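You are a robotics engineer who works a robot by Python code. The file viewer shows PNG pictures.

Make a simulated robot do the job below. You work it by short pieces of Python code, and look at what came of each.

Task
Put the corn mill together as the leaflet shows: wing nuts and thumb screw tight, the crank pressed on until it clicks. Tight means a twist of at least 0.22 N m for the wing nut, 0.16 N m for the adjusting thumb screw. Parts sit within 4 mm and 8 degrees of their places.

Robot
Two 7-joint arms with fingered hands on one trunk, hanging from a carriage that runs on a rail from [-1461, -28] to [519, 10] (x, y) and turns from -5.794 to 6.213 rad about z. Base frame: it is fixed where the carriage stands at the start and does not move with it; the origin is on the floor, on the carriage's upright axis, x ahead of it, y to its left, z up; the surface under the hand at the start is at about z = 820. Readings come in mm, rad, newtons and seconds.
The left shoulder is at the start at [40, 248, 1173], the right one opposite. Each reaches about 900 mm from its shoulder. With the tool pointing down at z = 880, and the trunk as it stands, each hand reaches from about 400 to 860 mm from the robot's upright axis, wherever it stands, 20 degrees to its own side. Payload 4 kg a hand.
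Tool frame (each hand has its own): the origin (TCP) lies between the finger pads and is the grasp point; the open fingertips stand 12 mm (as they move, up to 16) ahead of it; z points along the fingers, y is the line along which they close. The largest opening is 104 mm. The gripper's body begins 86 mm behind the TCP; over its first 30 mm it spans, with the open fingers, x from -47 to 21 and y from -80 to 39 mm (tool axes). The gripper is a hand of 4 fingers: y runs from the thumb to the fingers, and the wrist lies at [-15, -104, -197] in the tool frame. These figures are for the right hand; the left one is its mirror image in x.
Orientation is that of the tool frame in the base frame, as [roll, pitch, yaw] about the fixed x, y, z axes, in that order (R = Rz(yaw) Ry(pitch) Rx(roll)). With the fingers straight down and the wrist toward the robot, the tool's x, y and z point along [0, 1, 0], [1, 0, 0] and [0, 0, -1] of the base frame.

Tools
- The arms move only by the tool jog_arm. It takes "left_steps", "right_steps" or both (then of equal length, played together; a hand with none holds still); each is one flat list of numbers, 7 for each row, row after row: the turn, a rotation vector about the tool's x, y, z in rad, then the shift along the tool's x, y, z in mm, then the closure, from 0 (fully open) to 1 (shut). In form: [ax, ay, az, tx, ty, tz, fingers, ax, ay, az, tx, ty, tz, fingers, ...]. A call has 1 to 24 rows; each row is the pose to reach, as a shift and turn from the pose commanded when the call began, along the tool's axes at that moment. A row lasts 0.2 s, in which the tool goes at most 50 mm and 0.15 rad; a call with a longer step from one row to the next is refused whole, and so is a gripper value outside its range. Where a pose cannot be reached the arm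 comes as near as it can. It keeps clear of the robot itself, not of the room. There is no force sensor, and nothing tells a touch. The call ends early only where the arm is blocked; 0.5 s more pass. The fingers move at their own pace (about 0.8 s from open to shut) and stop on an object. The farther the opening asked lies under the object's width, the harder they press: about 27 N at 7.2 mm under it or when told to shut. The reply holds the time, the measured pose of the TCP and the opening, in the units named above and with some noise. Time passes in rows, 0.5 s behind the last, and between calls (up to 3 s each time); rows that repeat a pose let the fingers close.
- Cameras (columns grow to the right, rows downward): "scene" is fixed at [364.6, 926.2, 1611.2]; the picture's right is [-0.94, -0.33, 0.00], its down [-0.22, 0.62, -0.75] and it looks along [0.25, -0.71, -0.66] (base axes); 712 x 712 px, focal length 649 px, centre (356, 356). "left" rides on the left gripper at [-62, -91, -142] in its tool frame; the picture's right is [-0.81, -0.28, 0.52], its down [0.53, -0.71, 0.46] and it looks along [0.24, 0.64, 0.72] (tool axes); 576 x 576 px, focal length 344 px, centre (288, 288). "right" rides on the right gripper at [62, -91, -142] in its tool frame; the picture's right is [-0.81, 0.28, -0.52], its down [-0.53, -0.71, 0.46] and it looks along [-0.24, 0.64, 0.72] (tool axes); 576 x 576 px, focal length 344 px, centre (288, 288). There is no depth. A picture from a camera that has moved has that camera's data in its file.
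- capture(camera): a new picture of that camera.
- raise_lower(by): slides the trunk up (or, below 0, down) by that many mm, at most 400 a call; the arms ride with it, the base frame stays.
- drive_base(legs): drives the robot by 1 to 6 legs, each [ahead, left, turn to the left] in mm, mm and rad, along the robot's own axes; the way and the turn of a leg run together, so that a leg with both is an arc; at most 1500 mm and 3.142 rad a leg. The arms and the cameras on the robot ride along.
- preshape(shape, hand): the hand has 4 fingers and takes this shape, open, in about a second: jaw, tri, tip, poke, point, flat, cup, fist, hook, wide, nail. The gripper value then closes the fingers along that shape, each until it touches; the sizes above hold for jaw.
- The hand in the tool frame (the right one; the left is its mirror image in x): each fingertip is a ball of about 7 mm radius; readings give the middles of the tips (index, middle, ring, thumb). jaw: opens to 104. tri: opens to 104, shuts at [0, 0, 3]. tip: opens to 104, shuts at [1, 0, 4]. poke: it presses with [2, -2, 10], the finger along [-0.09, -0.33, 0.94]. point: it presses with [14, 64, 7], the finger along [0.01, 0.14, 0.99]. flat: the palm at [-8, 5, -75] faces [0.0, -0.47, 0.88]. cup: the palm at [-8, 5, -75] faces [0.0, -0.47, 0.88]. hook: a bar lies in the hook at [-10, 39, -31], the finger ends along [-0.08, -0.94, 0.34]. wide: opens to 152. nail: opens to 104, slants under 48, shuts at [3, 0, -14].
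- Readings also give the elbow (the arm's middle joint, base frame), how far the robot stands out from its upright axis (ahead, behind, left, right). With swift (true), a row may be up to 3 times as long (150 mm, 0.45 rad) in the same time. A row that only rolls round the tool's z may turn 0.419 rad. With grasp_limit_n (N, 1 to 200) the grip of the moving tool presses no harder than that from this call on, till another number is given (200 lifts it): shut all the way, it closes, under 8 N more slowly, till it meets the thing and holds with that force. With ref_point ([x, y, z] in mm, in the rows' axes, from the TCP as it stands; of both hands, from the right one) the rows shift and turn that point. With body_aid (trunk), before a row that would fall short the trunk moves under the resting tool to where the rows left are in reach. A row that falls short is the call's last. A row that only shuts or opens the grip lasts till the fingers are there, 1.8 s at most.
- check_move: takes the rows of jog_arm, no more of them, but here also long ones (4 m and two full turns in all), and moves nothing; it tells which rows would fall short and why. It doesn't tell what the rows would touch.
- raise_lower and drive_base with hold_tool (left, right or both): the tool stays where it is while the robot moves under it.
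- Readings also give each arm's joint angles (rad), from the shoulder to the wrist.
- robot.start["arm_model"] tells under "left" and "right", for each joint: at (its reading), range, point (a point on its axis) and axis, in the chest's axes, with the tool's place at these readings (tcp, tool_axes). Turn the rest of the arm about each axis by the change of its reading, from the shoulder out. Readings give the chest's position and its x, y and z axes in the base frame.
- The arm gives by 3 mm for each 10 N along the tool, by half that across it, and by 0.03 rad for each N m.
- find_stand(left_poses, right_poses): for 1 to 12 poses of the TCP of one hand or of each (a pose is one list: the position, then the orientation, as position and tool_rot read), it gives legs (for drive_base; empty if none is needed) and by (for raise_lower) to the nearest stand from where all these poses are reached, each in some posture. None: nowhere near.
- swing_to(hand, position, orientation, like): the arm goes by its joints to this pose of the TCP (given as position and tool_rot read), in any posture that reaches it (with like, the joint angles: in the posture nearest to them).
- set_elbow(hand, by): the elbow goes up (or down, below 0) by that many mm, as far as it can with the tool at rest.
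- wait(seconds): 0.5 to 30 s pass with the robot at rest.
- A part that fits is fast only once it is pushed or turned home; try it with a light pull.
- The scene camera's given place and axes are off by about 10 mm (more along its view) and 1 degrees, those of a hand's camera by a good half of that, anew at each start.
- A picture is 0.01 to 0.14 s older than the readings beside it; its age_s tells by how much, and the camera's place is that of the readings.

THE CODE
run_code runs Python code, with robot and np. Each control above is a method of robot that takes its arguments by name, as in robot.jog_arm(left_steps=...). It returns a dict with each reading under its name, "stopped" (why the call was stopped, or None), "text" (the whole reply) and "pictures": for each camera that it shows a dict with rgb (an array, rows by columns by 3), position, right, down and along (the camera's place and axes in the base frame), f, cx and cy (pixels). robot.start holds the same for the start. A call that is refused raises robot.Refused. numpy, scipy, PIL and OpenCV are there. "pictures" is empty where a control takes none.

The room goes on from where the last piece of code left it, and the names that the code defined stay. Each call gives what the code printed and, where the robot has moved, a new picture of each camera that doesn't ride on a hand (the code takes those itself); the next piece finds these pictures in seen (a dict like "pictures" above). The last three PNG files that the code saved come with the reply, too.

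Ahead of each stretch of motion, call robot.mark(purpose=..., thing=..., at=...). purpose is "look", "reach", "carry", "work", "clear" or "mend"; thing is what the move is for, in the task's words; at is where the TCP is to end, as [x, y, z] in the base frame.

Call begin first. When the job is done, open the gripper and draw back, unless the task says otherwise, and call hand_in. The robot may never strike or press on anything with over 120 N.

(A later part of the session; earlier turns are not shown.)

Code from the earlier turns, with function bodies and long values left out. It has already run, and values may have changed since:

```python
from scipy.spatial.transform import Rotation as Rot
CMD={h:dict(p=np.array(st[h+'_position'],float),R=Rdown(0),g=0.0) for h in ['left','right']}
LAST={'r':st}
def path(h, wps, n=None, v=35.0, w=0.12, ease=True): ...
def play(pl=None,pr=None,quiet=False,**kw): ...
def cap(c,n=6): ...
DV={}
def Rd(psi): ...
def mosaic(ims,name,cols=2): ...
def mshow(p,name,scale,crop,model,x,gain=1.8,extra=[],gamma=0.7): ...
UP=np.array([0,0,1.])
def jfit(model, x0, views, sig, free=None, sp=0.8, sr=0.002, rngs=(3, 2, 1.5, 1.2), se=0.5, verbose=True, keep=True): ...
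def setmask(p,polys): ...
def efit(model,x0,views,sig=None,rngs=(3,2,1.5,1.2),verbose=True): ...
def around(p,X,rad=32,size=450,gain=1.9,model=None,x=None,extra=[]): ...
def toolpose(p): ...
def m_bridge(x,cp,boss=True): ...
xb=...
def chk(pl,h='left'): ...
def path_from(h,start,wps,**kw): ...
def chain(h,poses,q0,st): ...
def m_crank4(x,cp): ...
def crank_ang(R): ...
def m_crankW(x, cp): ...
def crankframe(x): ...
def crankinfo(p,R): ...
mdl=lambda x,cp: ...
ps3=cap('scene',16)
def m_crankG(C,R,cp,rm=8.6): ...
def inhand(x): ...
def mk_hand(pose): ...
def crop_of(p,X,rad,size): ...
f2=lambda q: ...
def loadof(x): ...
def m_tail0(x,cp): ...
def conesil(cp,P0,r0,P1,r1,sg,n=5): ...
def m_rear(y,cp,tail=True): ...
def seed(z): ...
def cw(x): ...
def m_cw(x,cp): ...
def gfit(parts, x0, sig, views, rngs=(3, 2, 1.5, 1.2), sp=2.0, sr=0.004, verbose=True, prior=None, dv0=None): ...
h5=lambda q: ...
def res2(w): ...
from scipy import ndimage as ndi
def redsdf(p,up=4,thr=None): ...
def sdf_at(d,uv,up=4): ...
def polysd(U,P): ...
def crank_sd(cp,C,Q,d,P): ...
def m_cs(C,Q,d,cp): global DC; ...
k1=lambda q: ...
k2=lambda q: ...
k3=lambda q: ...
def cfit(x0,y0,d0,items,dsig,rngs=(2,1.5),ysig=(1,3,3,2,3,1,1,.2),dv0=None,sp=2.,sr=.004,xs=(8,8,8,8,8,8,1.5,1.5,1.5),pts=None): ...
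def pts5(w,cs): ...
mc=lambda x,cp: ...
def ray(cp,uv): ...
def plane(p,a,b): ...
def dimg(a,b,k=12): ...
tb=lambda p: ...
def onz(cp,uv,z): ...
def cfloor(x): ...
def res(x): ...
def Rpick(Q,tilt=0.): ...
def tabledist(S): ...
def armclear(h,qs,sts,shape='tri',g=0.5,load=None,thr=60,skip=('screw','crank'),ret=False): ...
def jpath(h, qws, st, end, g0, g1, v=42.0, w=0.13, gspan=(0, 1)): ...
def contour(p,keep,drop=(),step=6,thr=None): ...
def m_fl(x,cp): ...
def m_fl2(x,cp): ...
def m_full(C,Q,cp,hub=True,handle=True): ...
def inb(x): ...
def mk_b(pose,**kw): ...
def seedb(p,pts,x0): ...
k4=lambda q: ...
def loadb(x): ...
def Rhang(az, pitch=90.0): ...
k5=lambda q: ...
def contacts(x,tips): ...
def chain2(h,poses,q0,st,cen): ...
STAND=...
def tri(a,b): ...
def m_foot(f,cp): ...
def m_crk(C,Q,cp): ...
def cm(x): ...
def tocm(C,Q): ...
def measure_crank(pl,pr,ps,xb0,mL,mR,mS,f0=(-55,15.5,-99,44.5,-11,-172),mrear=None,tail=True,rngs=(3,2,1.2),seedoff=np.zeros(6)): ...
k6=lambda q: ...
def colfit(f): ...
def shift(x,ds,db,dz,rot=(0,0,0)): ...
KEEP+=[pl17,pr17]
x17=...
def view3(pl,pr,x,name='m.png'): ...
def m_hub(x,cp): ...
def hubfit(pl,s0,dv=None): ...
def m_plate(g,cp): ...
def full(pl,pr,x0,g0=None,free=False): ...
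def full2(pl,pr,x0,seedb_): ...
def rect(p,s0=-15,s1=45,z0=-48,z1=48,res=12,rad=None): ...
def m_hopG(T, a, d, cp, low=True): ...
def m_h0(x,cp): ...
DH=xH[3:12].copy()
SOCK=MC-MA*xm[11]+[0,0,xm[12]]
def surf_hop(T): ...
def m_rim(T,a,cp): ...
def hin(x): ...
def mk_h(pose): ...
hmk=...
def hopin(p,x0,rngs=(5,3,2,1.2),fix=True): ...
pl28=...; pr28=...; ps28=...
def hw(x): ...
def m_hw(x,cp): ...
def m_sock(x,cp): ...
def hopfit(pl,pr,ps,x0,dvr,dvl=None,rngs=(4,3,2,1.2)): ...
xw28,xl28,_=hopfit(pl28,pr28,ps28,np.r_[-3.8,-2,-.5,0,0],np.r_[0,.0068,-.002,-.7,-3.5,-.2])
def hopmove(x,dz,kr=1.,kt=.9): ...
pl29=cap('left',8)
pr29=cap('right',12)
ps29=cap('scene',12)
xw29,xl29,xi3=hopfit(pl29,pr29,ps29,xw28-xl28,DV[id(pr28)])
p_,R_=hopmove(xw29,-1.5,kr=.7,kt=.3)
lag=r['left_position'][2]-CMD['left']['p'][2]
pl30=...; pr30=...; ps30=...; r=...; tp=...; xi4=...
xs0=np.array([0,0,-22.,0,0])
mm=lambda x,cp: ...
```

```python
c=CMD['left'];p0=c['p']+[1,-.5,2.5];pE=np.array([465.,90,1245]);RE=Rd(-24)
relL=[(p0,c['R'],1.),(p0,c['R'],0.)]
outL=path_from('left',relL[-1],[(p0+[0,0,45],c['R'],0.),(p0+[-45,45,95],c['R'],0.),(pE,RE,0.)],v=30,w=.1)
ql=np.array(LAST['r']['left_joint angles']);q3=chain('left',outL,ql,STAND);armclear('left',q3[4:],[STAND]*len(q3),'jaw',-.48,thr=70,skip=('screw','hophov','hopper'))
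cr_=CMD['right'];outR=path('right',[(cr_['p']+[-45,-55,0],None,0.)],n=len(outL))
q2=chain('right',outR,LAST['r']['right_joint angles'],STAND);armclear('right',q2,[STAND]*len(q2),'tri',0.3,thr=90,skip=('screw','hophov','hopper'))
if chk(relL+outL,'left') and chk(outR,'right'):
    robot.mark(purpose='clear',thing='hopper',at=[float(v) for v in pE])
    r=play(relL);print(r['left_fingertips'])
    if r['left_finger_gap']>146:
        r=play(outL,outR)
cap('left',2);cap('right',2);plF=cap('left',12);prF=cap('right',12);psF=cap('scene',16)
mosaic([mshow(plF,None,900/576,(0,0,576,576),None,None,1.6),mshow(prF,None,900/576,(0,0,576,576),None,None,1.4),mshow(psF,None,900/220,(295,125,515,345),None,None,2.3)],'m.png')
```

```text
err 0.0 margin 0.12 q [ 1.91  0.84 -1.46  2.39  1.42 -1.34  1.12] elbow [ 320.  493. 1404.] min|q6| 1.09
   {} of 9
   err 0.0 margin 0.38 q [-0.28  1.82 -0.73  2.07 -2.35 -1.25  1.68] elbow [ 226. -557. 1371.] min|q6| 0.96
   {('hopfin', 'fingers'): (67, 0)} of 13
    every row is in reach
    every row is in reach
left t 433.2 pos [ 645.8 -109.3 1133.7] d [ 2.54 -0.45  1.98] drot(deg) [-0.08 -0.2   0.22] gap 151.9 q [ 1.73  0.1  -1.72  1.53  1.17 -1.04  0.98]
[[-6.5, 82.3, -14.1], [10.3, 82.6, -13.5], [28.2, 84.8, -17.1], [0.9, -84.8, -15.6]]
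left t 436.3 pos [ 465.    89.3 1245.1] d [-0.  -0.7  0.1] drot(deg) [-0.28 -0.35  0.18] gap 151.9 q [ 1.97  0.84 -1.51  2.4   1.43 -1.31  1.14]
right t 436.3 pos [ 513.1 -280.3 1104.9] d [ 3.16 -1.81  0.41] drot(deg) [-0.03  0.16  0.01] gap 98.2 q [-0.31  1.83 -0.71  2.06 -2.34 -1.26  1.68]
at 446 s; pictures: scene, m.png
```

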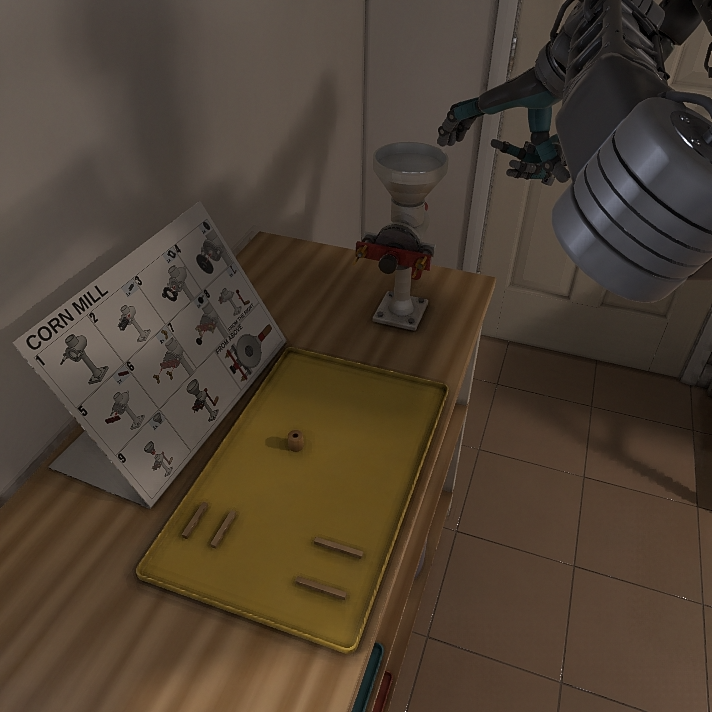

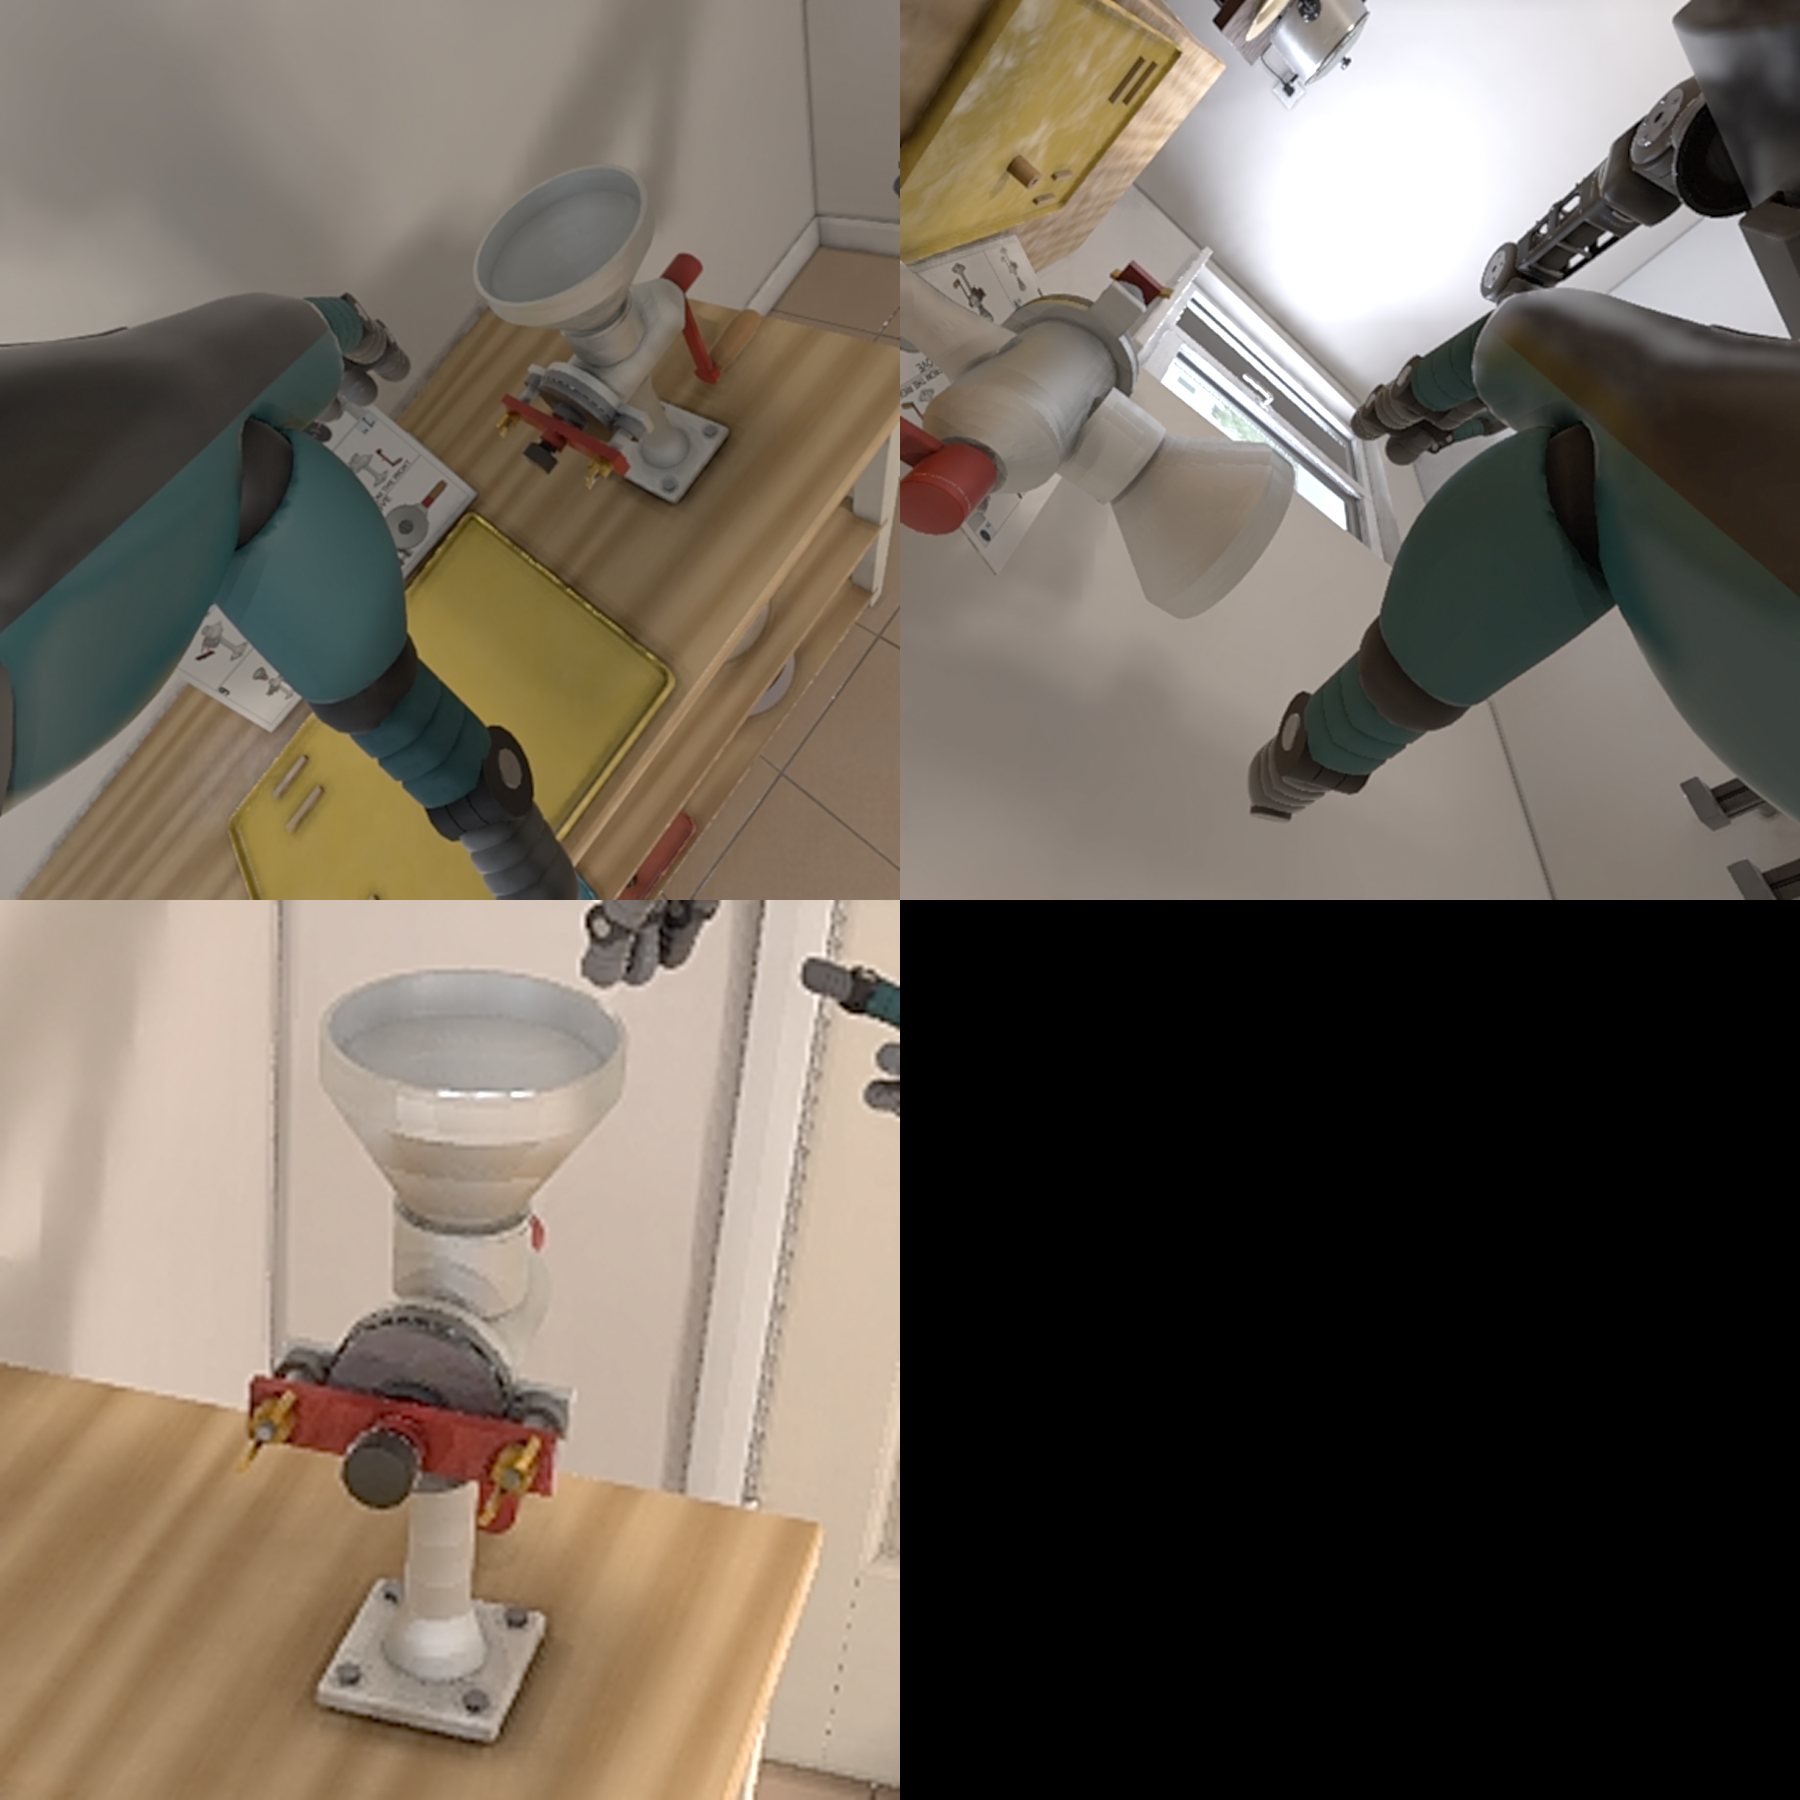

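```python
plF2=cap('left',12);prF2=cap('right',12);psF2=cap('scene',16)
print('still',[round(float(np.abs(ndi.gaussian_filter((a['rgbf']/a['rgbf'].mean()-b['rgbf']/b['rgbf'].mean()).mean(2),1.))[sl].max()),3) for a,b,sl in ((plF,plF2,np.s_[90:330,290:500]),(prF,prF2,np.s_[150:410,0:270]),(psF,psF2,np.s_[130:340,340:460]))])
def m_fin(x,cp):
    T,a=hw(x)
    if cp['cam']=='right': return m_hopG(T,a,DH,cp,low=False)
    o=m_hopG(T,a,DH,cp,low=False)
    return o+(m_crk(*cm(np.r_[x[5],0,-1,0,x[6],0]),cp)[:3]+m_crk(*cm(np.r_[x[5],0,-1,0,x[6],0]),cp)[5:] if cp['cam']=='left' else [])
def m_ref(x,cp):
    if cp['cam']=='right': return m_sock(x,cp)[1:]
    return m_bridge(xb,cp)+m_foot(x17[6:],cp)[2:]
DV[id(prF2)]=DV[id(pr29)].copy();DV[id(plF2)]=np.zeros(6)
for p in (prF2,plF2):
    setmask(p,[]);jfit(m_ref,[0.],[p],[1],sp=2.5,sr=.004,rngs=(4,3,2,1.2),verbose=False)
xF=gfit([(m_fin,{id(plF2):[],id(prF2):[],id(psF2):[]}),(m_ref,{id(plF2):[],id(prF2):[]})],[0,0,-22,0,0,-128,0.5],[3,3,3,3,3,4,5],[plF2,prF2,psF2],sp=2.5,sr=.004)
mm=lambda x,cp:m_fin(x,cp)+(m_ref(x,cp) if cp['cam']!='scene' else [])
c_=(350,225,440,315)
mosaic([mshow(plF2,None,900/240,(275,95,515,335),mm,xF,1.7),mshow(prF2,None,900/280,(0,140,280,420),mm,xF,1.5),mshow(ps3,None,10,c_,None,None,2.4),mshow(psF2,None,10,c_,None,None,2.4)],'m.png')
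```

```text
still [0.243, 0.049, 0.005]
  dv left [-0.14  1.73  0.94] [ 1.14  1.43 -3.34]
  dv right [-1.76  5.81 -2.23] [-0.8  -3.19  0.06]
fit [   1.02   -0.22  -21.36   -0.16    0.08 -128.55    2.06] 
 sd [0.19 0.22 0.12 0.11 0.09 0.26 0.28] cost 156
at 456 s; pictures: m.png
```

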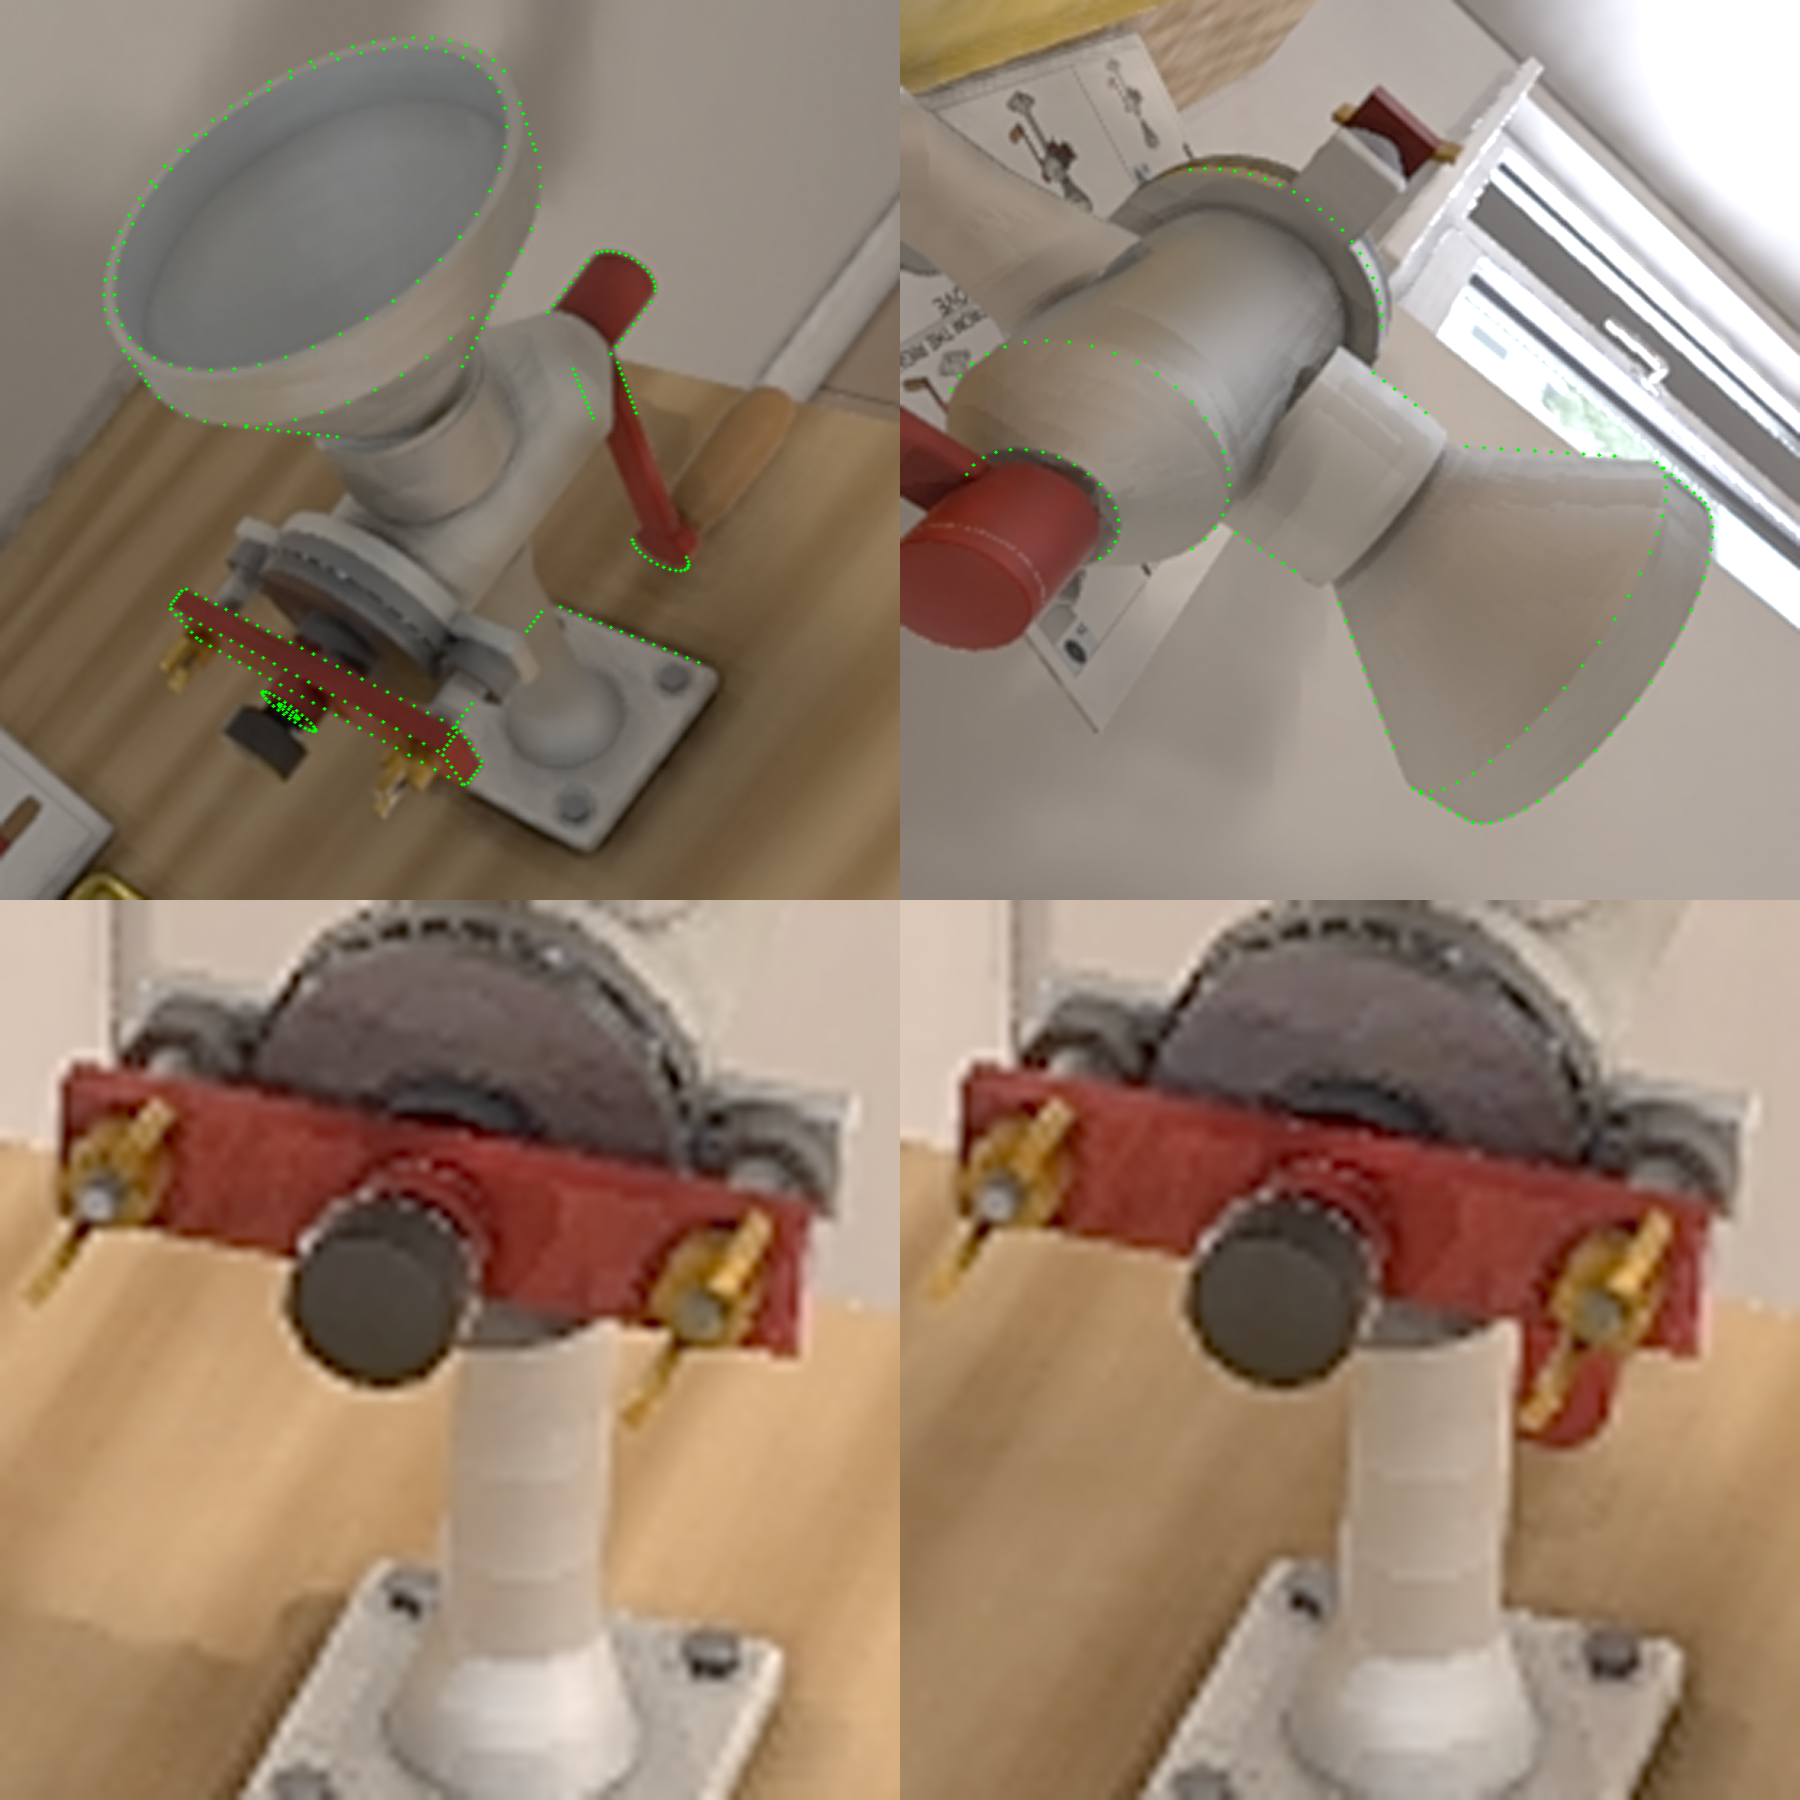

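```python
A=[cap('left',3) for _ in range(3)];S=[cap('scene',3) for _ in range(2)]
nd=lambda a,b:ndi.gaussian_filter((a['rgbf']/a['rgbf'].mean()-b['rgbf']/b['rgbf'].mean()).mean(2),1.2)
print([a['position'].round(1) for a in A],plF2['position'].round(1),[round(float(np.abs(nd(a,plF2)).max()),3) for a in A],[round(float(np.abs(nd(s,psF2)).max()),3) for s in S])
```

```text
[array([ 356.6,   69. , 1386.2]), array([ 356.6,   69. , 1386.2]), array([ 356.6,   69. , 1386.2])] [ 356.6   69.  1386.2] [0.091, 0.053, 0.063] [0.017, 0.023]
at 461 s; pictures: none, as the robot has not moved
```

Request:
hand_in()

```text
Handed in.
```

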